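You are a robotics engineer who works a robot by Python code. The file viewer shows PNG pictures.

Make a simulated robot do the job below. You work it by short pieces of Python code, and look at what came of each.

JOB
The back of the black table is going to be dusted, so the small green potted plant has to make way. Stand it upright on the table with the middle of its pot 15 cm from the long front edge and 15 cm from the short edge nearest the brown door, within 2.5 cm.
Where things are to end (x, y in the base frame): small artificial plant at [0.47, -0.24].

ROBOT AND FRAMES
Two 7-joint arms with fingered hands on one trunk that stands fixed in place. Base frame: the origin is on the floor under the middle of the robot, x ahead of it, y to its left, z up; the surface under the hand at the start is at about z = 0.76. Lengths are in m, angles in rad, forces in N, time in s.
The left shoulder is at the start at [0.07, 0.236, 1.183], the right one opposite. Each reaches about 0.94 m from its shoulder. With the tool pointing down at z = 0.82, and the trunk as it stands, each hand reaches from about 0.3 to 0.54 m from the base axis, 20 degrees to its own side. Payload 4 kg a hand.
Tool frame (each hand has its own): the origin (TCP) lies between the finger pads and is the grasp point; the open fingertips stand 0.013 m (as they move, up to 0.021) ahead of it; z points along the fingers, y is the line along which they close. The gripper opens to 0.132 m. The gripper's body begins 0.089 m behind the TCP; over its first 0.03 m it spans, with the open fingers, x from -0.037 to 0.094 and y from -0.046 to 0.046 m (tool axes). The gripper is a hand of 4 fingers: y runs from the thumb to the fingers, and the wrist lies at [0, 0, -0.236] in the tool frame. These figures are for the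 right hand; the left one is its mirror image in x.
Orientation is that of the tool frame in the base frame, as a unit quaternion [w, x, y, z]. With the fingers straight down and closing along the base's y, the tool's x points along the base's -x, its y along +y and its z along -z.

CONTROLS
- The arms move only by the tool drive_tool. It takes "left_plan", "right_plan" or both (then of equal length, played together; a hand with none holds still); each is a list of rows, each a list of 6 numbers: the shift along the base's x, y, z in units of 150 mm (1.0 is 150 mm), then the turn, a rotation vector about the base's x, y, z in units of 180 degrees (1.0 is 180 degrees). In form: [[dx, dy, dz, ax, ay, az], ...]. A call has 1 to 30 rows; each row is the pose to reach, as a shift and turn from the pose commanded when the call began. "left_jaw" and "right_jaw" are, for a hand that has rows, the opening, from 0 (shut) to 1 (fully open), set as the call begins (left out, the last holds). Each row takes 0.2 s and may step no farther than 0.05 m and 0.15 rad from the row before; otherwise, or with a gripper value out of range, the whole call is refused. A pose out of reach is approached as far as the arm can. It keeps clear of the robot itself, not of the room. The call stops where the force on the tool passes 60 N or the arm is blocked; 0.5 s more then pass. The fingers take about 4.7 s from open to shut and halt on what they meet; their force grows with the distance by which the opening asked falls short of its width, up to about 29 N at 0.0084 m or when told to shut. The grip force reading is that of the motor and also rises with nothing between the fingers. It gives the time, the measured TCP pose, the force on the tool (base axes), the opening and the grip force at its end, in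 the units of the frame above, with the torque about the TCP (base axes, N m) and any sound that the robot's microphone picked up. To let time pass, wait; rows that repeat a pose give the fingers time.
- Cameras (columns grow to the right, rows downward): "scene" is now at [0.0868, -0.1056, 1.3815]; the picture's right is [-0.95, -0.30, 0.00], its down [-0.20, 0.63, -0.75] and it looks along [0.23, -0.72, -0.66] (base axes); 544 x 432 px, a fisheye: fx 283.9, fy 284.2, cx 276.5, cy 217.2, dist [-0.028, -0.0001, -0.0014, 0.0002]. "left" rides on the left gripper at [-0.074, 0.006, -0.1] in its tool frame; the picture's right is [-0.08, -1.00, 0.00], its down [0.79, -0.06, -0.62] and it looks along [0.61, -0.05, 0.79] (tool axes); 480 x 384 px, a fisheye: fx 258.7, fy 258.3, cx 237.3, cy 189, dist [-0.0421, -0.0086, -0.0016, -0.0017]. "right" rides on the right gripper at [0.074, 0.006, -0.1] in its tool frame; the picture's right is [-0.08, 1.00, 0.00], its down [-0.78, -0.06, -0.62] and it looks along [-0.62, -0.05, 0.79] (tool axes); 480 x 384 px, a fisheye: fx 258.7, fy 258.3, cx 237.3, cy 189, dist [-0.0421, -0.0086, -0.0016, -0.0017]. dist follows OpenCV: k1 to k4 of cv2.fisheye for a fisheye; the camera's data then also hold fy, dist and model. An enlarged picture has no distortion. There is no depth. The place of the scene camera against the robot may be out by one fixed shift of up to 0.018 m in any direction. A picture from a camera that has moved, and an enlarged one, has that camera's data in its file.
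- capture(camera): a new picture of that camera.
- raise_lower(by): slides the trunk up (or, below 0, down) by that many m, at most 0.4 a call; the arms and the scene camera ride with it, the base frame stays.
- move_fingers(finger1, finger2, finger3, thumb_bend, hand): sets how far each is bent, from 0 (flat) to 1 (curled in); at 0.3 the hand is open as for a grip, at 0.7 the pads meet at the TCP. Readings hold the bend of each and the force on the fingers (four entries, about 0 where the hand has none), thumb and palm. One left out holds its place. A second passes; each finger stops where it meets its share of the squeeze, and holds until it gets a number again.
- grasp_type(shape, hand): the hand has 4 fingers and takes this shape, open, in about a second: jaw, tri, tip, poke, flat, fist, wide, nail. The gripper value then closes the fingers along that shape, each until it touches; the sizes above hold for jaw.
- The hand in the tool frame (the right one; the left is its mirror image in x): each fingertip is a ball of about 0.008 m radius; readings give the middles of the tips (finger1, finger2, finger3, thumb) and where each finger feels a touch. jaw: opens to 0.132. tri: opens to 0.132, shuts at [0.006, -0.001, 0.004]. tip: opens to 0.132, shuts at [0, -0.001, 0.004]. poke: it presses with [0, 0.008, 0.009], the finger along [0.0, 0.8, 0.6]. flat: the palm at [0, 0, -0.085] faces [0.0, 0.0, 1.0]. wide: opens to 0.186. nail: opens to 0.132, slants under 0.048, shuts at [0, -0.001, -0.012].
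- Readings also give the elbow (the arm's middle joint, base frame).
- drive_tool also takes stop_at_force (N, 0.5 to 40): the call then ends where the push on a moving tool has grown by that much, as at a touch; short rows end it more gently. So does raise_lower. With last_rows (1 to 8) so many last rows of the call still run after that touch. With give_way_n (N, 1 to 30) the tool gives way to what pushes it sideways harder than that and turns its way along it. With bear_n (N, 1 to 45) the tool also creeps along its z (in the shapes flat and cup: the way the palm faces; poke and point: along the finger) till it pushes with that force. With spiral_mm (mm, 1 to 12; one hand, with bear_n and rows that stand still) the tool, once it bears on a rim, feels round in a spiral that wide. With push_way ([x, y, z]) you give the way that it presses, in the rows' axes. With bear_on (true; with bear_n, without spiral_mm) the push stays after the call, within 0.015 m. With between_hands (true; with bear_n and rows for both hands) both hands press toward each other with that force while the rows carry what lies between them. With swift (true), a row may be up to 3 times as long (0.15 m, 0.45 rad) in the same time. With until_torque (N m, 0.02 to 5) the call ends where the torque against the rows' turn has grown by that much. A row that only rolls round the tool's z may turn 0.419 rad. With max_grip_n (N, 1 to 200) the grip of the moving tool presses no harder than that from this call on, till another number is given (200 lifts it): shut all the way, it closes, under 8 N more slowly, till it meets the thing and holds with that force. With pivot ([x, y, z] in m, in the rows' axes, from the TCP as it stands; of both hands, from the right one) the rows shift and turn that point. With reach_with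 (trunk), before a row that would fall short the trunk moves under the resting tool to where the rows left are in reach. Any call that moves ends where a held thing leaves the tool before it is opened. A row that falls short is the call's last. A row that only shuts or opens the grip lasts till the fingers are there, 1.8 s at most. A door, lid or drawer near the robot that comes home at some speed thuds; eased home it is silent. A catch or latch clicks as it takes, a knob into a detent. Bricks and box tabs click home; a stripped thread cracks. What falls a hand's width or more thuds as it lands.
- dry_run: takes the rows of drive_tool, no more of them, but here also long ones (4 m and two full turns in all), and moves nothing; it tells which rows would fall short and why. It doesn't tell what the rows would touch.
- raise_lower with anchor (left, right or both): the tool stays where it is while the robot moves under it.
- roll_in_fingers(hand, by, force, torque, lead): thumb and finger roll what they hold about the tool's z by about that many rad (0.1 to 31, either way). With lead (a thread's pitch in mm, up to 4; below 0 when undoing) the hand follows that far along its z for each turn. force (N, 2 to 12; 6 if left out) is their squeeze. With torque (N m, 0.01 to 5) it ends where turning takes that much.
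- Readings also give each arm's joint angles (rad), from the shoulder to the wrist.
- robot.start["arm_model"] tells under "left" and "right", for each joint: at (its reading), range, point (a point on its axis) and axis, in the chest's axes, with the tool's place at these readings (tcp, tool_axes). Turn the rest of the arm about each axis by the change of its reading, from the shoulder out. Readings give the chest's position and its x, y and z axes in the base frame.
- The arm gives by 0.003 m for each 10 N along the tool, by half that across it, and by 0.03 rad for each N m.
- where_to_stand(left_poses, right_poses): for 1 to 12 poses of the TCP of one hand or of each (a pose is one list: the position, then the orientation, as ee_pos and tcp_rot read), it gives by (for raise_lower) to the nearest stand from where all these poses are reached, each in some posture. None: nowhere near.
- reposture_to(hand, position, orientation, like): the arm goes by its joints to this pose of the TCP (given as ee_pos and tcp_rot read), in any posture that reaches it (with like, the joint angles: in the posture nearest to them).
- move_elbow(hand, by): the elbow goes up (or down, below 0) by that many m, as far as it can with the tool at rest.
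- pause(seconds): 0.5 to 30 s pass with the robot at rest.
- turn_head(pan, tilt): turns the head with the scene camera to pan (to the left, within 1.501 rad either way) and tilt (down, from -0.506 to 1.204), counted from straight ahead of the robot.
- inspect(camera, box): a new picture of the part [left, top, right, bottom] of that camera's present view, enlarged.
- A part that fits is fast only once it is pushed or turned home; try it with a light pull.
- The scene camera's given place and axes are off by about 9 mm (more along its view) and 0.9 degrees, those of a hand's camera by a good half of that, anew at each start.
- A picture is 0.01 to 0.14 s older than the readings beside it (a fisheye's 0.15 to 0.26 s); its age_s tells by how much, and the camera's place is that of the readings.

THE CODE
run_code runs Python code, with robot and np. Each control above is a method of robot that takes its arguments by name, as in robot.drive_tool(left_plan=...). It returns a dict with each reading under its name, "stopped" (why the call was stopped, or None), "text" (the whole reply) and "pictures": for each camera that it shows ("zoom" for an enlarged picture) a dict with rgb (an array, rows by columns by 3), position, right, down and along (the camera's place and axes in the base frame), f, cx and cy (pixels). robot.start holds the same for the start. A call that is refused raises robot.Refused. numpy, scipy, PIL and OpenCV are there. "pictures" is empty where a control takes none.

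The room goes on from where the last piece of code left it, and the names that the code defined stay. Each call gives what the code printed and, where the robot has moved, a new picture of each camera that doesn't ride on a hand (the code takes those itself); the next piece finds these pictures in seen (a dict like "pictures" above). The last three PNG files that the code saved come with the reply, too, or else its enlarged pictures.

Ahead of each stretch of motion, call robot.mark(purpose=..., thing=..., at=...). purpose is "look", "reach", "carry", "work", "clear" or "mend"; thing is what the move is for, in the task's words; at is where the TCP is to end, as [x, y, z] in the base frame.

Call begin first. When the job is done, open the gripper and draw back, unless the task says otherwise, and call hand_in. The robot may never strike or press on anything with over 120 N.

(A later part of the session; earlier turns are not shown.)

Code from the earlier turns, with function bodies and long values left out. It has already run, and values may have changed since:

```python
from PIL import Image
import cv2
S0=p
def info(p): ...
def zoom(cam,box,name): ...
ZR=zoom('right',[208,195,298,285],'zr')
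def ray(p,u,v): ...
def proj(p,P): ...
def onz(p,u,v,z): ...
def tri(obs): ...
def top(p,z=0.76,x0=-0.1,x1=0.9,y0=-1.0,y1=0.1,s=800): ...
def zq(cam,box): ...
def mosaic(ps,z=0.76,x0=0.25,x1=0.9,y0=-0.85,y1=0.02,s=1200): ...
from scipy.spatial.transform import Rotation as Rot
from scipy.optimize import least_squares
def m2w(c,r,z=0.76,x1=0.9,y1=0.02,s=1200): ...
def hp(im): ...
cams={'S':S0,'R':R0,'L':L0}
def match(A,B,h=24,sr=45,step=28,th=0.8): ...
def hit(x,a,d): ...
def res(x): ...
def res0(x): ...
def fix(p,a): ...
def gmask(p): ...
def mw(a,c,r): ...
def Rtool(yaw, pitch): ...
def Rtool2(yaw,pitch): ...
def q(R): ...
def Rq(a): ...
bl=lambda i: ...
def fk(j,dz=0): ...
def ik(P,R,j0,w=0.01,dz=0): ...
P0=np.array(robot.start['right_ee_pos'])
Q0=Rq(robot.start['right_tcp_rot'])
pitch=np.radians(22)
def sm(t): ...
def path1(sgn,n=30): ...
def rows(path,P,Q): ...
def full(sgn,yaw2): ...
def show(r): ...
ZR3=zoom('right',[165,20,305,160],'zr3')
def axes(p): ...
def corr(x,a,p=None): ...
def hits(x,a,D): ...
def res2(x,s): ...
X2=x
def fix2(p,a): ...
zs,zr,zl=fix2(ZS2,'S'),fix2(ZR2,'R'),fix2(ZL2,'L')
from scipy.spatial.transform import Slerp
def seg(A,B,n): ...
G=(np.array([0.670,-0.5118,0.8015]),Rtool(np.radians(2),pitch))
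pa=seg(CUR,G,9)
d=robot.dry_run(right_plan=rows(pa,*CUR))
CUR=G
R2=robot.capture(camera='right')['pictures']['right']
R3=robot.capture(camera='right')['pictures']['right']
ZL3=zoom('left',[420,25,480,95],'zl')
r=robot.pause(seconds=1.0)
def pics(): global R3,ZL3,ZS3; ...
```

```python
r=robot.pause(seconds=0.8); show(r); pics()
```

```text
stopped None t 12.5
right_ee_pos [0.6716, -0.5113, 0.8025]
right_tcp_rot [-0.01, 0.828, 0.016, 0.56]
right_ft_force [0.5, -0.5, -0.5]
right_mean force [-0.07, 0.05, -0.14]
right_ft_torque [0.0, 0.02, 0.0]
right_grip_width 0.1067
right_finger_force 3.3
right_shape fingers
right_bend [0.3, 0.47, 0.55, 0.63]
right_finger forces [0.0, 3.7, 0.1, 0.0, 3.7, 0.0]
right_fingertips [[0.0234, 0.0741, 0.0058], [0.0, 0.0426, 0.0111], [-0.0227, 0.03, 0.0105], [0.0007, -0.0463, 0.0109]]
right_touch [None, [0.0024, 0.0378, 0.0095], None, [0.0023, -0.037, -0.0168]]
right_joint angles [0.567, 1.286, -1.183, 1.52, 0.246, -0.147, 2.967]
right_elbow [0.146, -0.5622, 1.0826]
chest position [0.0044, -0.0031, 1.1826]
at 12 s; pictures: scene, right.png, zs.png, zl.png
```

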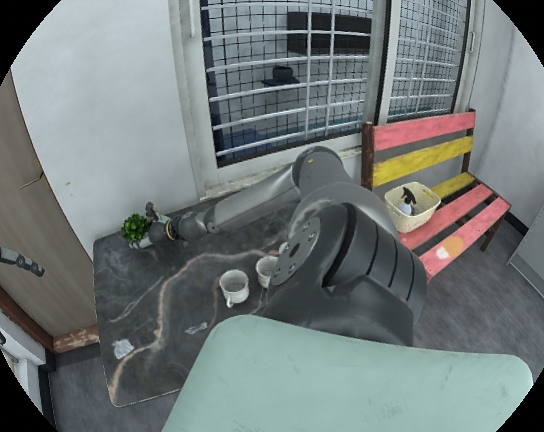

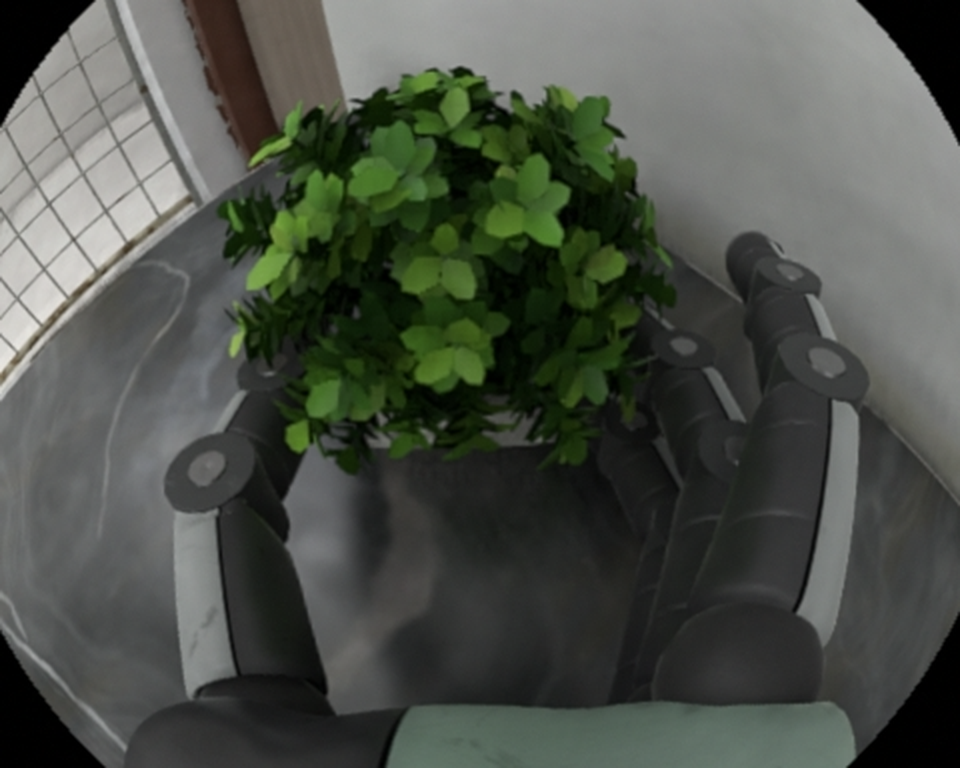

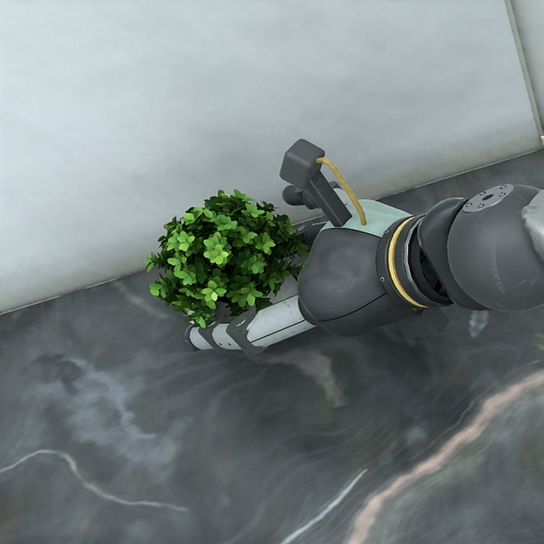

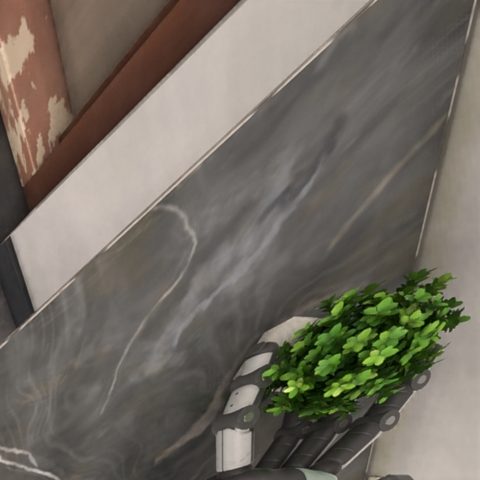

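```python
r=robot.move_fingers(hand="right",finger1=0.55); show(r); pics()
```

```text
stopped None t 13.7
right_ee_pos [0.6715, -0.5114, 0.8025]
right_tcp_rot [-0.01, 0.828, 0.016, 0.56]
right_ft_force [0.7, 0.2, -1.2]
right_mean force [-0.08, 0.13, -0.01]
right_ft_torque [-0.01, 0.0, 0.01]
right_grip_width 0.0805
right_finger_force 2.9
right_shape fingers
right_bend [0.39, 0.5, 0.58, 0.63]
right_finger forces [0.0, 1.6, 1.4, 0.1, 3.3, 0.1]
right_fingertips [[0.0234, 0.0571, 0.0096], [0.0005, 0.0374, 0.0109], [-0.0228, 0.0257, 0.008], [0.0002, -0.0361, 0.0087]]
right_touch [None, [0.0064, 0.0366, 0.0054], [-0.021, 0.0199, 0.0071], [0.0002, -0.0291, 0.009]]
right_joint angles [0.567, 1.286, -1.183, 1.52, 0.248, -0.147, 2.967]
right_elbow [0.146, -0.5622, 1.0826]
chest position [0.0044, -0.0031, 1.1826]
at 14 s; pictures: scene, right.png, zs.png, zl.png
```

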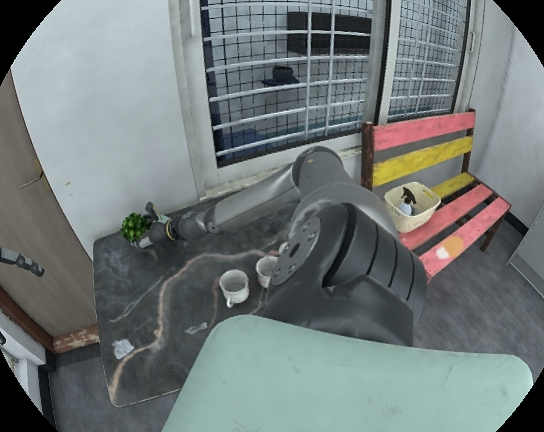

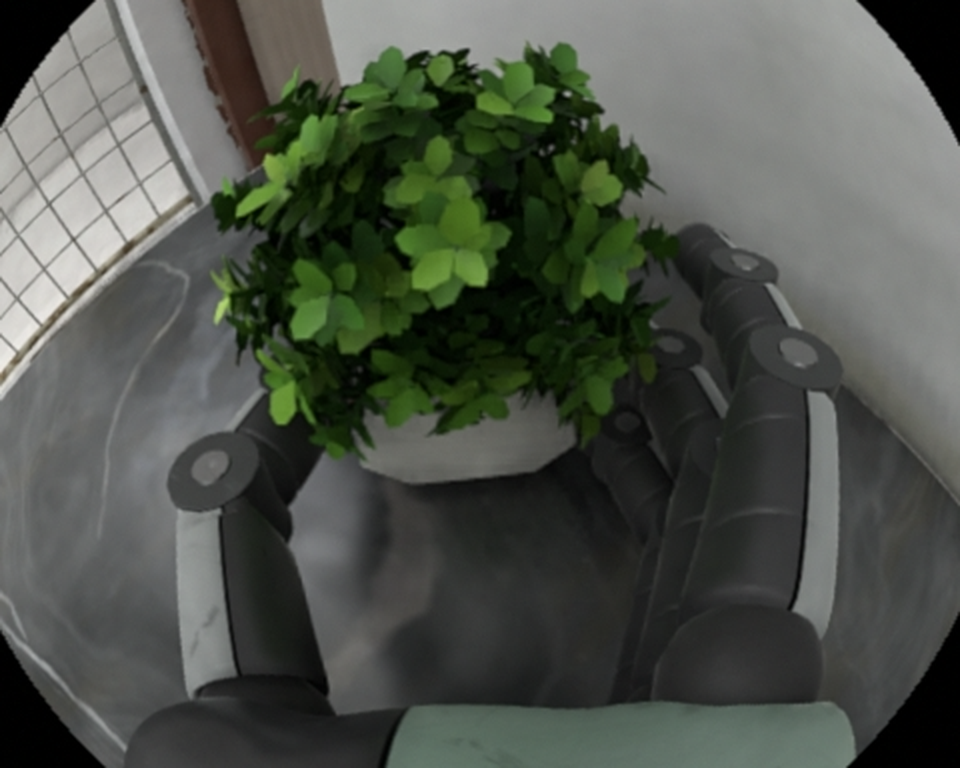

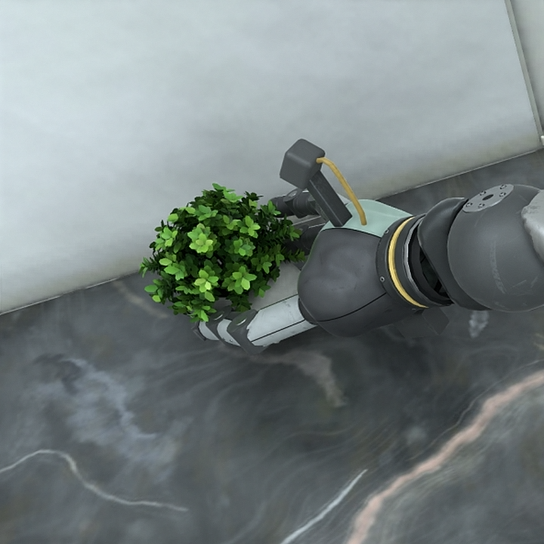

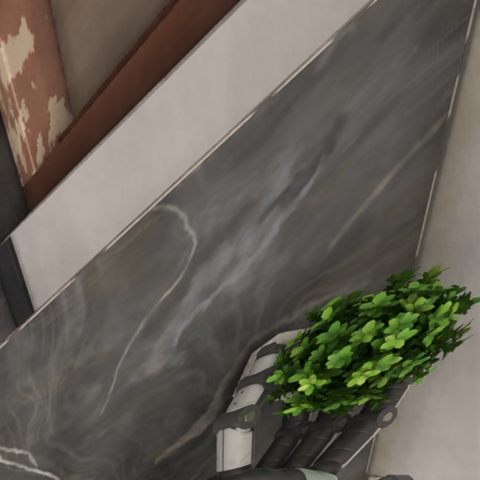

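```python
r=robot.pause(seconds=0.8); show(r); pics()
```

```text
stopped None t 14.5
right_ee_pos [0.6716, -0.5114, 0.8024]
right_tcp_rot [-0.01, 0.828, 0.016, 0.56]
right_ft_force [0.0, -1.2, 0.5]
right_mean force [-0.01, -0.01, 0.04]
right_ft_torque [0.02, 0.04, 0.0]
right_grip_width 0.0792
right_finger_force 3.7
right_shape fingers
right_bend [0.4, 0.51, 0.58, 0.61]
right_finger forces [0.0, 1.4, 1.8, 0.0, 4.0, 0.0]
right_fingertips [[0.0226, 0.0559, 0.0111], [-0.0002, 0.0374, 0.0115], [-0.0227, 0.0273, 0.0082], [0.0003, -0.0349, 0.0079]]
right_touch [None, [0.0062, 0.0374, 0.004], [-0.0214, 0.0198, 0.0067], [0.001, -0.029, 0.0078]]
right_joint angles [0.567, 1.286, -1.183, 1.52, 0.248, -0.147, 2.967]
right_elbow [0.146, -0.5622, 1.0826]
chest position [0.0044, -0.0031, 1.1826]
at 14 s; pictures: scene, right.png, zs.png, zl.png
```

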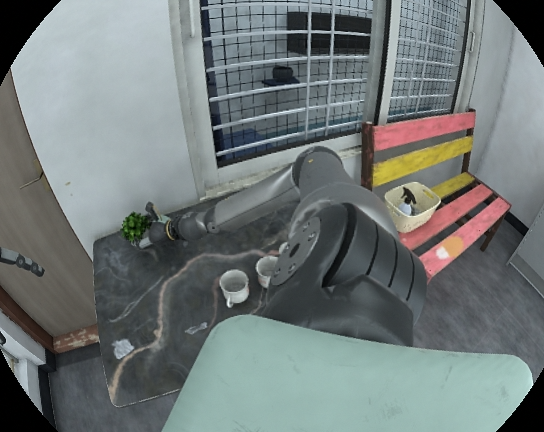

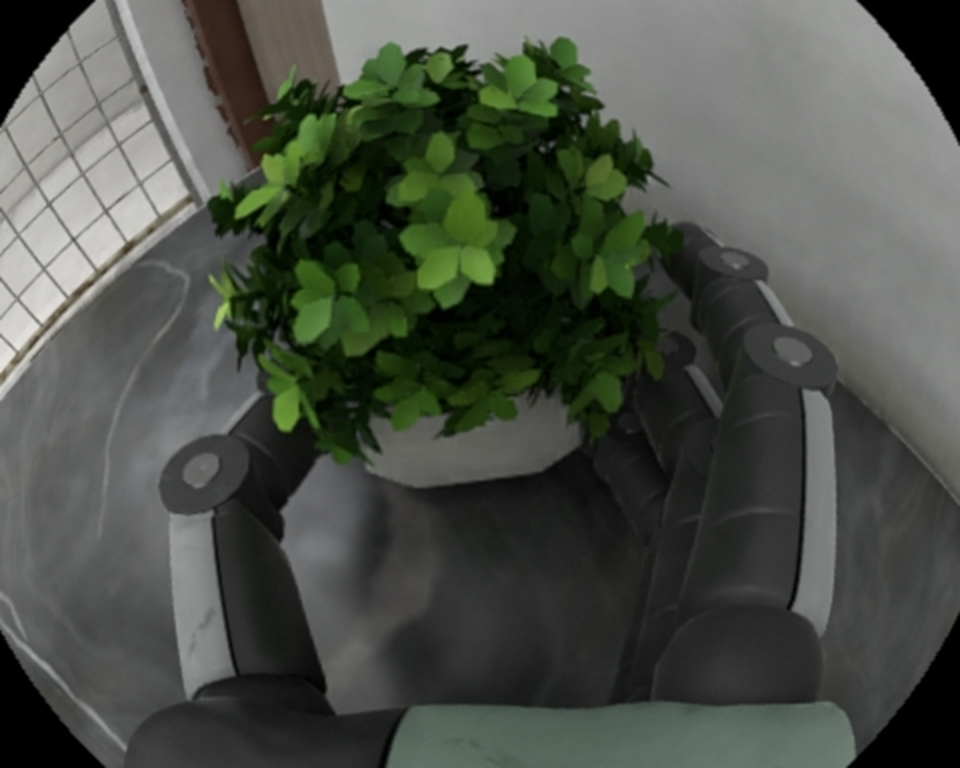

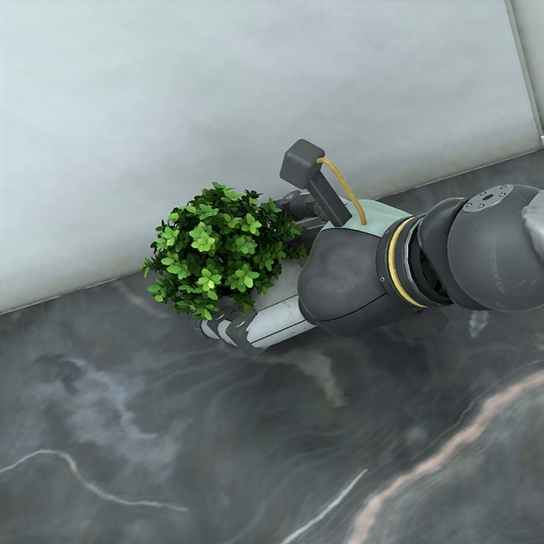

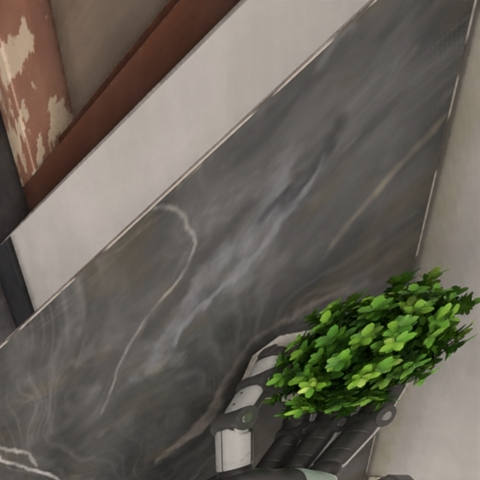

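```python
cq=fix2(ZR3,'Q'); c2=fix2(R2,'Q'); c0=fix2(ZR,'R')
h=lambda u,v:((u-.5)/2,(v-.5)/2)
feat={'A':((253,260),(476,343),(221,242)),'B':((241,206),(461,255),(228,279)),'C':((294,155),(543,202),(191,309)),
'D':((214,137),(418,171),(246,322)),'E':((180,285),(360,381),(270,224)),'F':((337,270),(607,361),(159,236))}
MOD={}
for k,(a_,b_,c_) in feat.items():
    MOD[k],e=tri([(cq,*a_),(c2,*h(*b_)),(c0,*c_)]); print(k,MOD[k],np.round(e,4))
for k,o in {'b1':[(cq,205,453),(zs,331,407),(zr,297,129)],'b2':[(cq,306,444),(zs,386,346),(zr,163,140)],'w1':[(cq,170,427),(zr,336,170),(zs,300,355)],'w2':[(cq,337,412),(zs,395,297),(zr,130,187)]}.items():
    MOD[k],e=tri(o); print(k,MOD[k],np.round(e,4))
C0=np.array([0.679,-0.5122,0.7635])
def pose(cam,obs,extra=()):
    def f(x):
        R=Rot.from_rotvec(x[3:]); o=[proj(cam,x[:3]+R.apply(MOD[k]-C0))-np.array(h(*uv)) for k,uv in obs.items()]
        o+=[(proj(c,x[:3]+R.apply(MOD[k]-C0))-np.array(uv))*.5 for c,k,uv in extra]
        return np.concatenate(o)
    s=least_squares(f,np.r_[cam['position']+cam['along']*.17,0,0,0],loss='soft_l1')
    print('resid',s.fun.round(1)); return s.x[:3],Rot.from_rotvec(s.x[3:])
obs={'A':(461,247),'B':(438,175),'C':(516,101),'D':(392,91),'E':(333,296),'F':(603,257),'b1':(417,487),'b2':(540,472),'w1':(364,467),'w2':(582,443)}
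Pb,Rb=pose(fix2(R3,'Q'),obs); print(Pb,np.degrees(Rb.as_rotvec()),Rb.apply([0,0,1]))
print([ (Pb+Rb.apply([sx*.018,sy*.018,0])).round(4) for sx in(-1,1) for sy in (-1,1)])
R3a=R3
```

```text
A [ 0.6416 -0.5159  0.853 ] [0.0003 0.0004 0.0007]
B [ 0.6542 -0.5141  0.8571] [0.0001 0.0003 0.0005]
C [ 0.6529 -0.5256  0.8682] [0.0002 0.0004 0.0006]
D [ 0.6601 -0.5093  0.8687] [0.0001 0.0005 0.0005]
E [ 0.6371 -0.5002  0.8511] [0.     0.0001 0.0001]
F [ 0.6393 -0.5341  0.8511] [0.0004 0.0001 0.0005]
b1 [ 0.6614 -0.4956  0.7634] [0.0004 0.0002 0.0003]
b2 [ 0.662  -0.5307  0.7638] [0.0001 0.0003 0.0003]
w1 [ 0.6476 -0.4886  0.7989] [0.0037 0.004  0.0075]
w2 [ 0.6552 -0.5391  0.7869] [0.0003 0.0007 0.0006]
resid [-1.7 -0.1 -0.3  0.8  0.3 -1.2  0.6  1.9  0.3  0.4  0.8 -0.4 -0.   0.6
  0.5  0.2 -3.8 -1.6 -0.  -0.5]
[ 0.6675 -0.5095  0.7688] [-1.0204 12.0673  5.4375] [0.2079 0.0276 0.9778]
[array([ 0.6517, -0.5291,  0.7727]), array([ 0.6482, -0.4932,  0.7724]), array([ 0.6867, -0.5258,  0.7651]), array([ 0.6833, -0.4899,  0.7649])]
at 14 s; pictures: none, as the robot has not moved
```

```python
Lf=(np.array([0.662,-0.503,0.850]),Rtool(np.radians(2),np.radians(19)))
pa=seg(CUR,Lf,7)
d=robot.dry_run(right_plan=rows(pa,*CUR)); assert 'every row is in reach' in d['text']
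robot.mark(purpose="carry",thing="small green potted plant",at=[0.47,-0.24,0.80])
r=robot.drive_tool(right_plan=rows(pa,*CUR)); show(r); CUR=Lf; pics()
```

```text
stopped None t 16.1
right_ee_pos [0.6623, -0.502, 0.8508]
right_tcp_rot [-0.01, 0.815, 0.015, 0.58]
right_ft_force [-1.1, -0.6, -0.3]
right_ft_torque [0.0, -0.03, -0.02]
right_grip_width 0.0792
right_finger_force 3.7
right_shape fingers
right_bend [0.4, 0.51, 0.58, 0.61]
right_finger forces [0.1, 1.4, 1.8, 0.0, 4.0, 0.1]
right_fingertips [[0.0226, 0.0559, 0.0111], [-0.0002, 0.0374, 0.0115], [-0.0227, 0.0273, 0.0082], [0.0003, -0.0349, 0.0079]]
right_touch [None, [0.0064, 0.0368, 0.0036], [-0.0204, 0.0202, 0.0066], [0.0008, -0.0293, 0.0082]]
right_joint angles [0.555, 1.377, -1.15, 1.662, 0.272, -0.204, 2.978]
right_elbow [0.1309, -0.5688, 1.1078]
chest position [0.0042, -0.003, 1.1826]
at 16 s; pictures: scene, right.png, zs.png, zl.png
```

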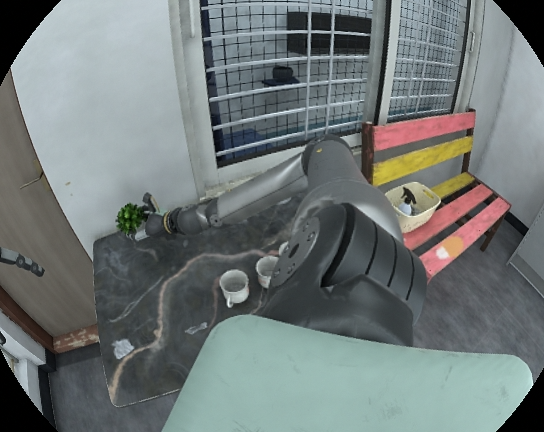

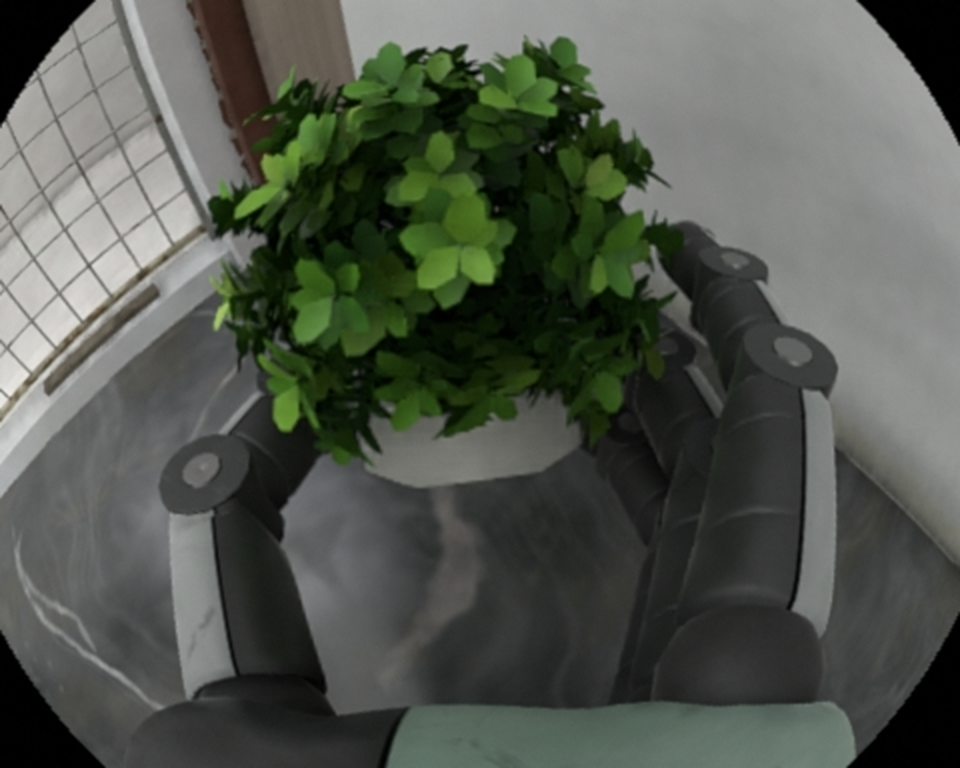

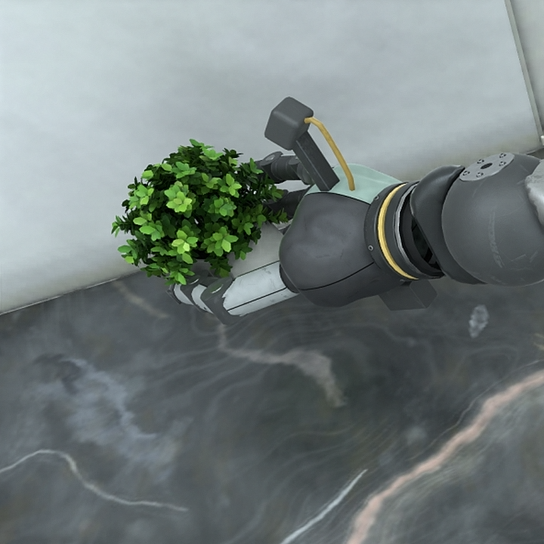

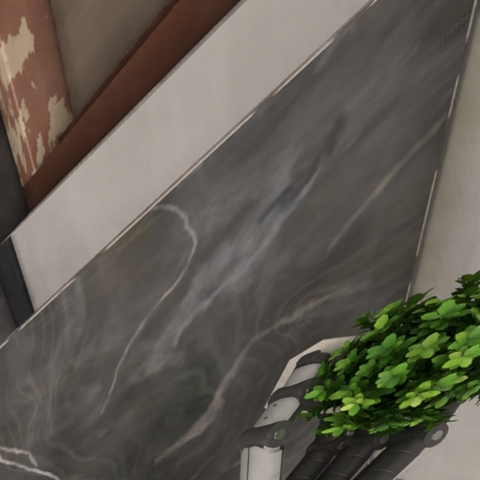

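```python
Pn=np.array(r['right_ee_pos']); Rn=Rq(r['right_tcp_rot'])
ZB=zq('scene',[145,200,195,250])
def totool(p,P,R):
    q_=dict(p); q_['position']=R.inv().apply(p['position']-P)
    for k in ('right','down','along'): q_[k]=R.inv().apply(p[k])
    return q_
cb=totool(fix2(ZB,'S'),Pn,Rn); cs0=totool(fix2(S0,'S'),P0,Q0)
Image.fromarray(ZB['rgb']).save('zb.png')
crop=cv2.resize(S0['rgb'][110:180,150:240],None,fx=8,fy=8,interpolation=cv2.INTER_CUBIC)
for xx in (-.04,-.05,-.06):
    for zz in (-.1,-.12,-.14,-.16):
        u=(proj(cs0,[xx,0,zz])-[150,110]+.5)*8; cv2.circle(crop,(int(u[0]),int(u[1])),2,(255,0,0),-1)
Image.fromarray(crop).save('c0.png')
Lc=robot.capture(camera='left')['pictures']['left']; Image.fromarray(Lc['rgb']).resize((960,768),Image.LANCZOS).save('left.png')
c3=totool(fix2(ZS3,'S'),Pn,Rn)
for uv in ((392,310),(428,308),(437,296)):
    o,d_=ray(c3,*uv); print(uv,[(o+d_*(y-o[1])/d_[1]).round(3) for y in (-.02,-.01,0,.01,.02)])
```

```text
(392, 310) [array([-0.046, -0.02 , -0.125]), array([-0.055, -0.01 , -0.111]), array([-0.063,  0.   , -0.097]), array([-0.072,  0.01 , -0.083]), array([-0.081,  0.02 , -0.069])]
(428, 308) [array([-0.046, -0.02 , -0.154]), array([-0.055, -0.01 , -0.141]), array([-0.064,  0.   , -0.128]), array([-0.073,  0.01 , -0.114]), array([-0.082,  0.02 , -0.101])]
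(437, 296) [array([-0.037, -0.02 , -0.168]), array([-0.046, -0.01 , -0.155]), array([-0.054,  0.   , -0.142]), array([-0.063,  0.01 , -0.129]), array([-0.072,  0.02 , -0.116])]
at 16 s; pictures: zb.png, c0.png, left.png
```

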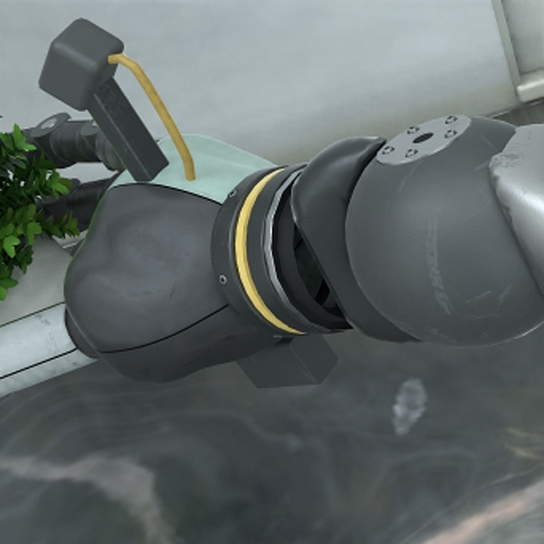

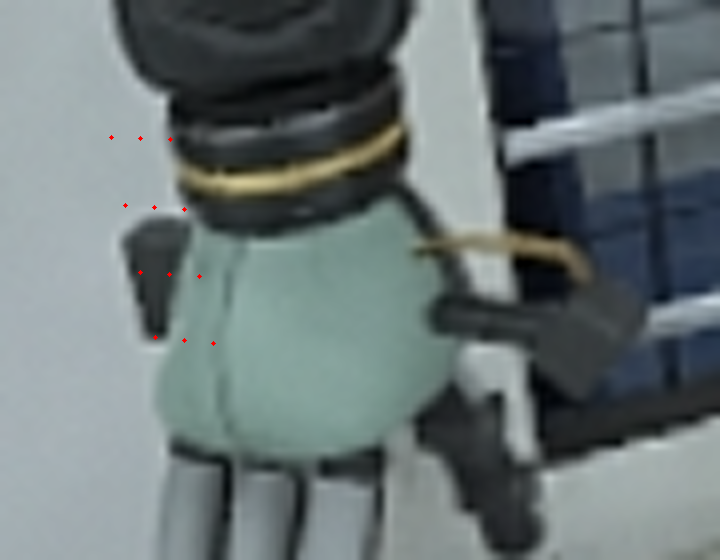

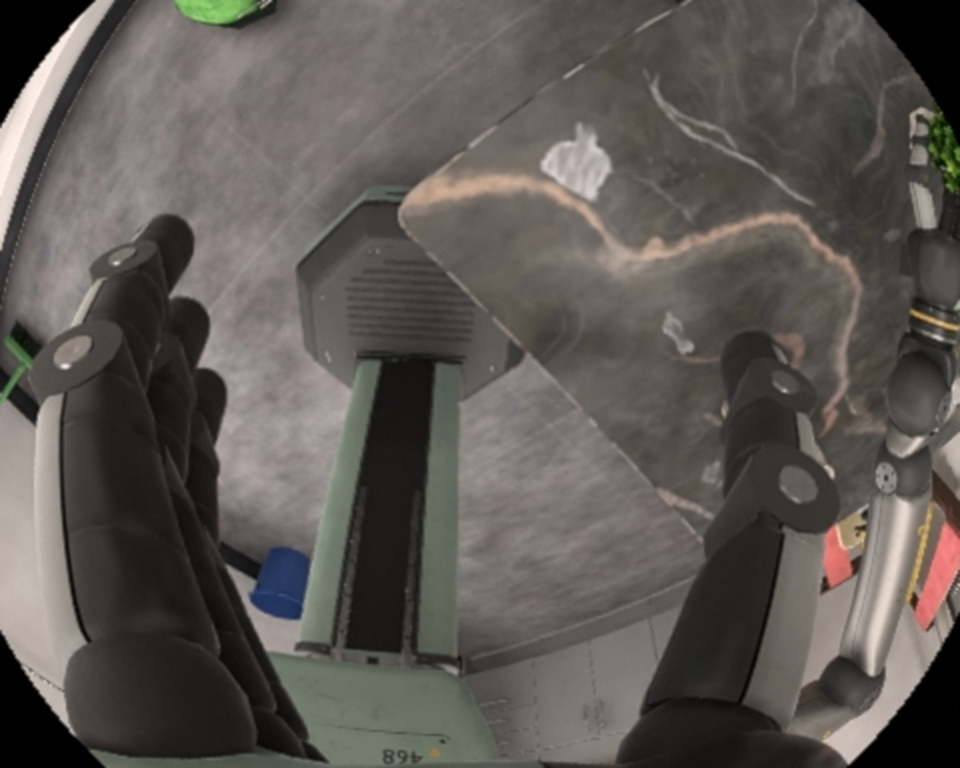

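```python
def mw2(a,c,r_): return hits(X2,a,(m2w(c,r_)-cams[a]['position'])[None])[0][:2]
def line(pts):
    pts=np.array(pts); m=pts.mean(0); n=np.linalg.svd(pts-m)[2][1]
    if n@(np.array([.47,-.24])-m)<0: n=-n
    return n,n@m
E1=line([mw2('L',100,460),mw2('L',415,150),mw2('S',130,480),mw2('S',520,84)])
E2=line([mw2('L',90,552),mw2('L',312,778),mw2('R',100,555),mw2('R',315,775)])
T=np.linalg.solve(np.array([E1[0],E2[0]]),np.array([E1[1],E2[1]])+.15); print('15/15 spot',T)
Pg=np.array([0.6716,-0.5114,0.8024]); Rg=Rq([-0.01,0.828,0.016,0.56])
bt=Rg.inv().apply(Pb-Pg); Rbt=Rg.inv()*Rb
yaw2=np.radians(10); RT=Rtool(yaw2,np.radians(15.5))*Rot.from_rotvec([0,0,np.radians(0.8)])
up=(RT*Rbt).apply([0,0,1]); print('up',up,np.degrees(np.arccos(up[2])))
cor=np.array([RT.apply(bt+Rbt.apply([sx*.018,sy*.018,0])) for sx in(-1,1) for sy in(-1,1)])
PTf=np.r_[np.array([.47,-.24])-RT.apply(bt)[:2],0.7635-cor[:,2].min()]; print(PTf,cor[:,2])
print('f3',PTf+RT.apply([-0.0227,0.0273,0.0082]),'box',PTf+RT.apply([-.059,0,-.104]))
Hv=(PTf+[0,0,0.018],RT)
n=22; sl=Slerp([0,1],Rot.concatenate([CUR[1],RT]))
B=[CUR[0],CUR[0]+[-0.03,0.10,0.05],Hv[0]+[0.01,-0.005,0.10],Hv[0]]
def bez(B,s): return (1-s)**3*B[0]+3*s*(1-s)**2*B[1]+3*s*s*(1-s)*B[2]+s**3*B[3]
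carry=[(bez(B,sm(i/n)),sl(sm(i/n))) for i in range(1,n+1)]
j=np.array(r['right_joint angles'])
cups=np.array([[.31,-.435],[.24,-.51],[.2,-.585]])
def clr(p,R,j):
    pts=fk(j)[2]; ch=[p+R.apply([0,0,-.085]),pts[5],pts[4],pts[3]]
    S=np.concatenate([np.linspace(ch[i],ch[i+1],12) for i in range(3)])
    return min(np.hypot(np.maximum(np.linalg.norm(S[:,:2]-c,axis=1)-.055,0),np.maximum(S[:,2]-.83,0)).min() for c in cups)-.055
zt=RT.as_matrix()[:,2]
rest=[(PTf,RT),(PTf-zt*.04+[0,0,.005],RT),(PTf-zt*.07+[0,0,.03],RT),(PTf-zt*.08+[0,0,.07],Rtool(yaw2+.15,np.radians(18)))]
for i,(p,R) in enumerate(carry+rest):
    j,e=ik(p,R,j)
    if i%3==0 or i>21: print(i,p.round(3),j.round(2),round(e,3),'cup clearance',round(clr(p,R,j),3))
print(robot.dry_run(right_plan=rows(carry+rest,*CUR))['text'])
```

```text
15/15 spot [ 0.4647 -0.2434]
up [0.0969 0.0218 0.9951] 5.702842491048039
[ 0.4707 -0.2425  0.7991] [-0.0321 -0.032  -0.0356 -0.0356]
f3 [ 0.4771 -0.2687  0.7747] box [ 0.3564 -0.2618  0.7701]
0 [ 0.661 -0.501  0.851] [ 0.52  1.36 -1.11  1.65  0.27 -0.2   2.97] 0.0 cup clearance 0.074
3 [ 0.652 -0.476  0.862] [ 0.51  1.39 -1.11  1.74  0.28 -0.26  2.96] 0.0 cup clearance 0.073
6 [ 0.623 -0.424  0.879] [ 0.48  1.44 -1.13  1.93  0.35 -0.38  2.91] 0.0 cup clearance 0.072
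9 [ 0.576 -0.359  0.89 ] [ 0.42  1.45 -1.18  2.15  0.51 -0.51  2.76] 0.0 cup clearance 0.071
12 [ 0.525 -0.298  0.884] [ 0.32  1.38 -1.25  2.31  0.77 -0.57  2.47] 0.0 cup clearance 0.07
15 [ 0.489 -0.259  0.861] [ 0.21  1.26 -1.32  2.34  0.97 -0.52  2.23] 0.0 cup clearance 0.07
18 [ 0.473 -0.244  0.831] [ 0.16  1.19 -1.35  2.29  1.02 -0.44  2.17] 0.0 cup clearance 0.063
21 [ 0.471 -0.242  0.817] [ 0.15  1.17 -1.36  2.25  1.03 -0.4   2.18] 0.0 cup clearance 0.058
22 [ 0.471 -0.242  0.799] [ 0.15  1.14 -1.37  2.19  1.03 -0.37  2.19] 0.0 cup clearance 0.054
23 [ 0.433 -0.249  0.815] [ 0.07  1.2  -1.41  2.29  1.12 -0.32  2.12] 0.0 cup clearance 0.055
24 [ 0.404 -0.254  0.848] [ 0.01  1.28 -1.44  2.43  1.2  -0.28  2.04] 0.0 cup clearance 0.063
25 [ 0.395 -0.256  0.891] [ 0.32  1.53 -1.7   2.48  1.02 -0.16  2.23] 0.076 cup clearance 0.072
right hand would fall short: row 26 (row 26: joint 4 at its end (1 is at the shoulder); short by 0.022 m and 0.087 rad; the last pose is in reach with the trunk moved by 0.05 m; with reach_with the robot looks for a place from which the rows are in reach)
right fingertips at the last pose, as now bent (base frame): [[0.429, -0.303, 0.909], [0.416, -0.287, 0.888], [0.404, -0.281, 0.867], [0.39, -0.22, 0.888]]
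at 16 s; pictures: scene
```

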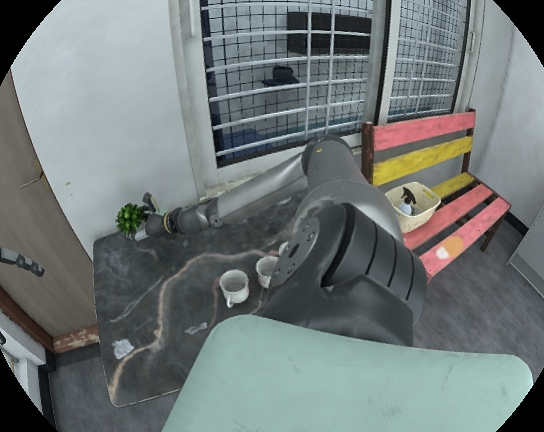

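```python
PTf=PTf+[-0.002,-0.0015,0]; Hv=(PTf+[0,0,0.014],RT)
B=[CUR[0],CUR[0]+[-0.03,0.10,0.05],Hv[0]+[0.01,-0.005,0.10],Hv[0]]
carry=[(bez(B,sm(i/n)),sl(sm(i/n))) for i in range(1,n+1)]
d=robot.dry_run(right_plan=rows(carry,*CUR)); assert 'every row is in reach' in d['text']
robot.mark(purpose="carry",thing="small green potted plant",at=[float(v) for v in PTf])
r=robot.drive_tool(right_plan=rows(carry,*CUR)); show(r); CUR=Hv
def pics():
    global R3,ZL3,ZS3
    R3=robot.capture(camera='right')['pictures']['right']
    Image.fromarray(R3['rgb']).resize((960,768),Image.LANCZOS).save('right.png')
    ZS3=zq('scene',[95,255,235,385]); Image.fromarray(ZS3['rgb']).save('zs.png')
    ZL3=zq('left',[275,85,385,195]); Image.fromarray(ZL3['rgb']).save('zl.png')
pics()
```

```text
stopped None t 20.9
right_ee_pos [0.4683, -0.2435, 0.8143]
right_tcp_rot [-0.058, 0.792, 0.065, 0.604]
right_ft_force [0.2, 0.2, -1.6]
right_ft_torque [-0.01, -0.02, -0.01]
right_grip_width 0.0792
right_finger_force 3.9
right_shape fingers
right_bend [0.4, 0.51, 0.58, 0.61]
right_finger forces [0.0, 1.3, 1.8, 0.0, 3.9, 0.0]
right_fingertips [[0.0226, 0.0559, 0.0111], [-0.0002, 0.0374, 0.0115], [-0.0227, 0.0273, 0.0082], [0.0003, -0.0349, 0.0079]]
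right_touch [None, [0.0064, 0.0369, 0.0034], [-0.0204, 0.0205, 0.0067], [0.0014, -0.0288, 0.0081]]
right_joint angles [0.188, 1.168, -1.422, 2.243, 1.056, -0.387, 2.175]
right_elbow [0.1063, -0.5427, 1.0229]
chest position [0.0037, -0.0023, 1.1832]
at 21 s; pictures: scene, right.png, zs.png, zl.png
```

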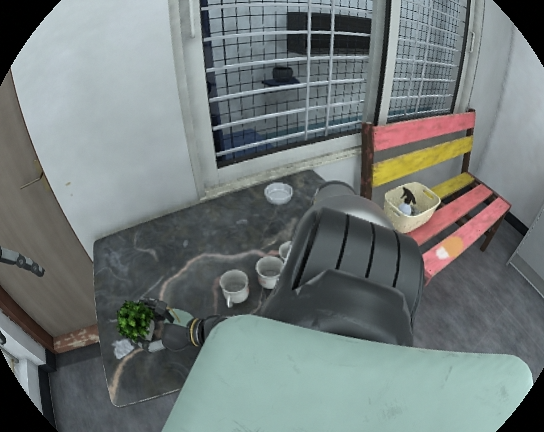

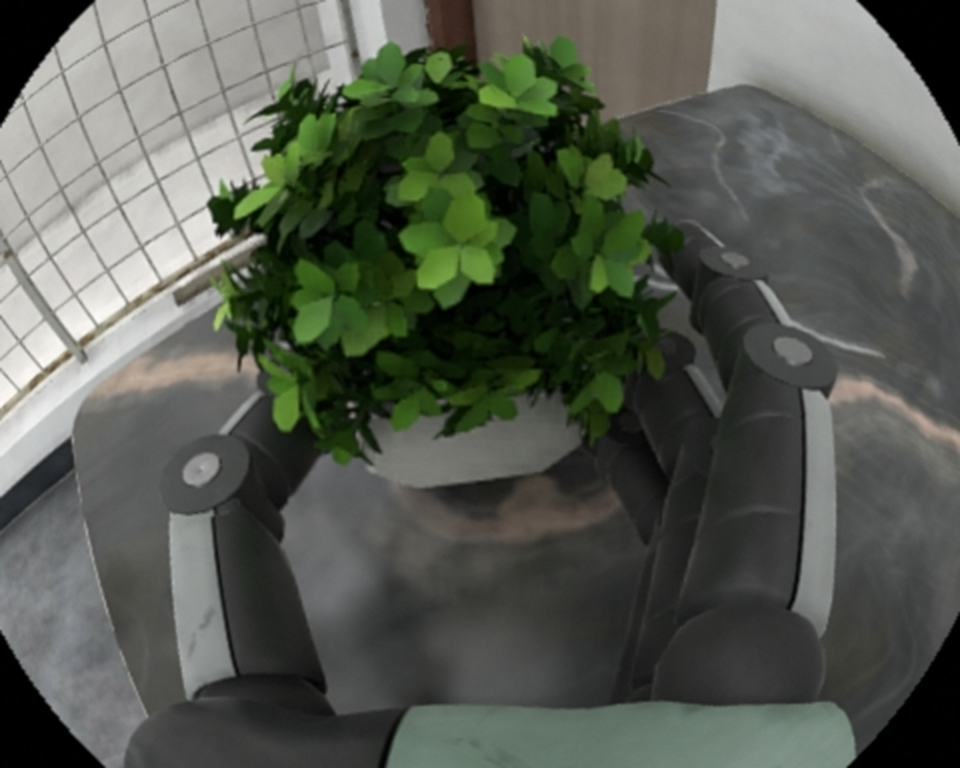

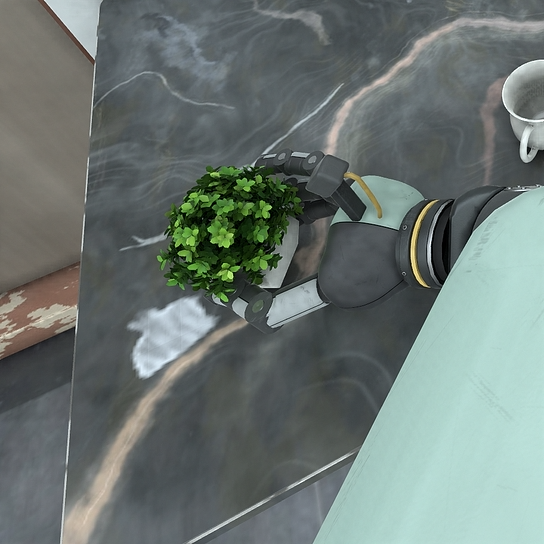

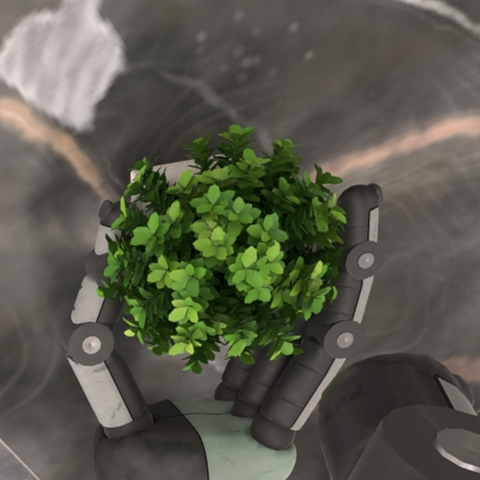

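```python
dz=[.003,.006,.009,.011,.0125,.0138,.015,.016,.017,.018,.019]
pa=[(CUR[0]-[0,0,d_],CUR[1]) for d_ in dz]
robot.mark(purpose="carry",thing="small green potted plant",at=[float(v) for v in PTf])
r=robot.drive_tool(right_plan=rows(pa,*CUR),stop_at_force=2.0); show(r); print(r['text'][:300]); pics()
```

```text
stopped None t 23.4
right_ee_pos [0.4694, -0.2444, 0.7944]
right_tcp_rot [-0.059, 0.792, 0.066, 0.604]
right_ft_force [-0.4, -0.4, 0.2]
right_ft_torque [0.01, 0.01, -0.02]
right_grip_width 0.0792
right_finger_force 3.5
right_shape fingers
right_bend [0.4, 0.51, 0.58, 0.61]
right_finger forces [0.0, 1.2, 1.9, 0.0, 3.8, 0.1]
right_fingertips [[0.0226, 0.0559, 0.0111], [-0.0001, 0.036, 0.0108], [-0.0227, 0.0273, 0.0082], [0.0003, -0.0349, 0.0079]]
right_touch [None, [0.006, 0.0367, 0.0036], [-0.0211, 0.0201, 0.007], [0.0003, -0.0289, 0.0079]]
right_joint angles [0.176, 1.14, -1.424, 2.183, 1.052, -0.358, 2.196]
right_elbow [0.1028, -0.5381, 1.0142]
chest position [0.0036, -0.0023, 1.1832]
time_s: 23.4
left_ee_pos: [0.5535, -0.0864, 1.075]
left_tcp_rot: [-0.001, 0.0, 1.0, 0.0]
left_ft_force: [-0.6, 1.1, -0.3]
left_ft_torque: [-0.04, -0.03, -0.01]
left_grip_width: 0.1319
left_finger_force: 0.1
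left_shape: jaw
left_bend: [0.3, 0.3, 0.3, 0.3]
left_finger forces: [0.0, 0.0, 0.0, 0.0, 0.0,
at 23 s; pictures: scene, right.png, zs.png, zl.png
```

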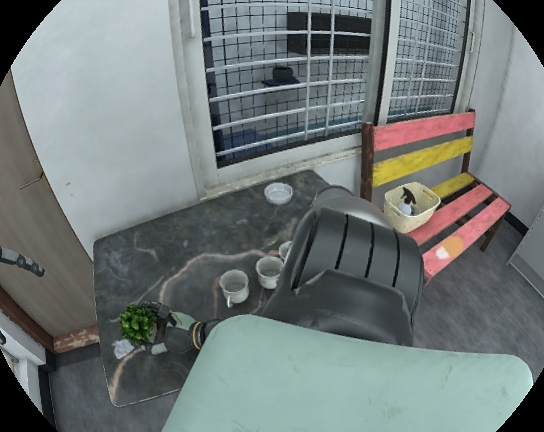

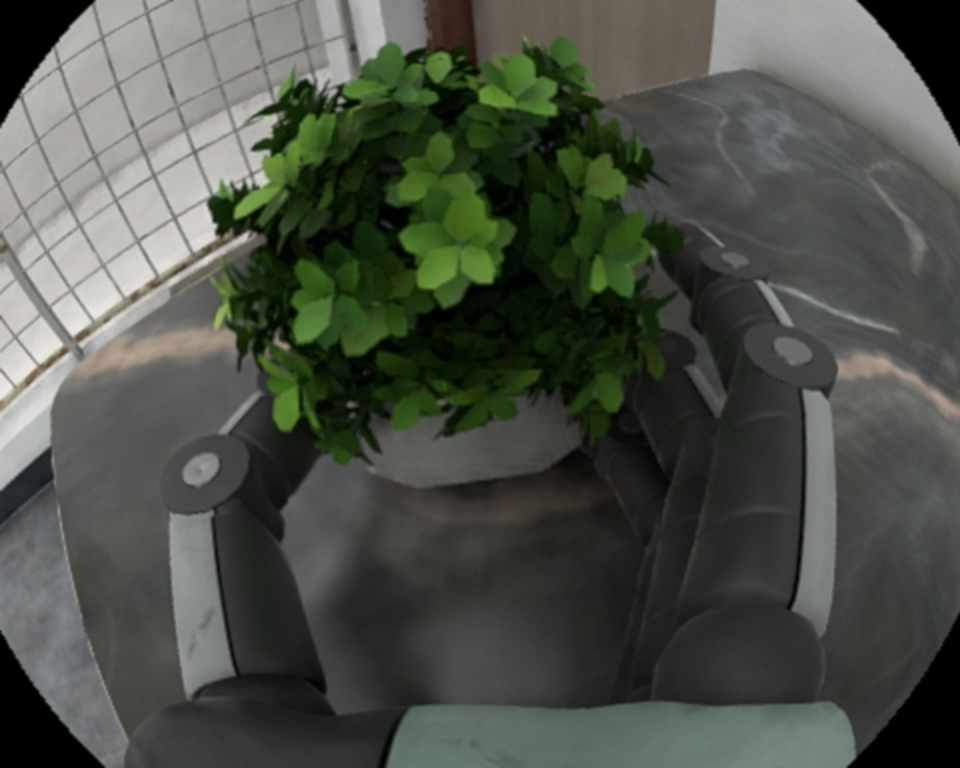

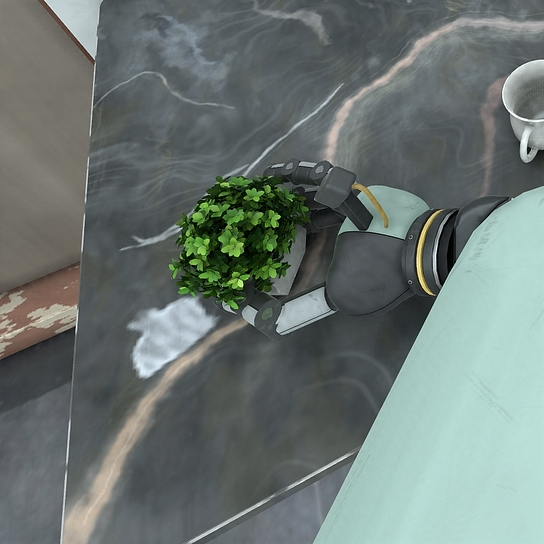

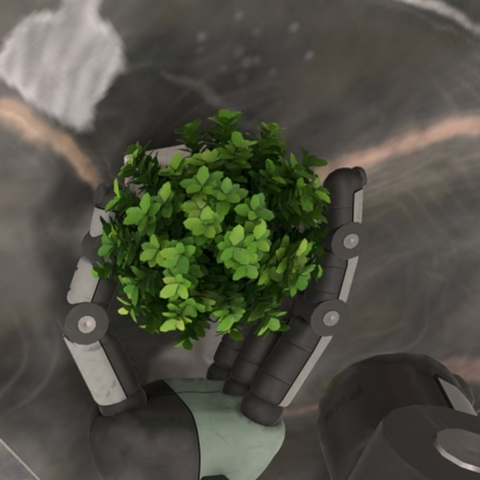

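```python
CUR=pa[-1]
pa=[(CUR[0]-[0,0,.001*i],CUR[1]) for i in range(1,10)]
robot.mark(purpose="carry",thing="small green potted plant",at=[float(PTf[0]),float(PTf[1]),0.791])
r=robot.drive_tool(right_plan=rows(pa,*CUR),stop_at_force=2.0); show(r); pics()
```

```text
stopped stopped in row 4 (right hand): the force on the tool changed by as much as was asked; the commanded pose now lies on the row's line, as far along as the tool got t 24.8
right_ee_pos [0.4676, -0.2443, 0.7927]
right_tcp_rot [-0.059, 0.792, 0.066, 0.604]
right_ft_force [-0.5, -0.6, -1.1]
right_ft_torque [-0.01, 0.0, 0.02]
right_grip_width 0.0713
right_finger_force 7.8
right_shape fingers
right_bend [0.41, 0.52, 0.56, 0.63]
right_finger forces [0.0, 3.1, 5.2, 0.0, 7.5, 0.1]
right_fingertips [[0.0227, 0.0537, 0.011], [-0.0003, 0.0352, 0.0117], [-0.0231, 0.0297, 0.0072], [-0.0004, -0.0299, 0.0068]]
right_touch [None, [0.0025, 0.033, 0.0069], [-0.0219, 0.0251, 0.0077], [-0.0012, -0.0219, 0.0077]]
right_joint angles [0.173, 1.134, -1.424, 2.175, 1.052, -0.354, 2.197]
right_elbow [0.1053, -0.5379, 1.0151]
chest position [0.0023, -0.0023, 1.183]
at 25 s; pictures: scene, right.png, zs.png, zl.png
```

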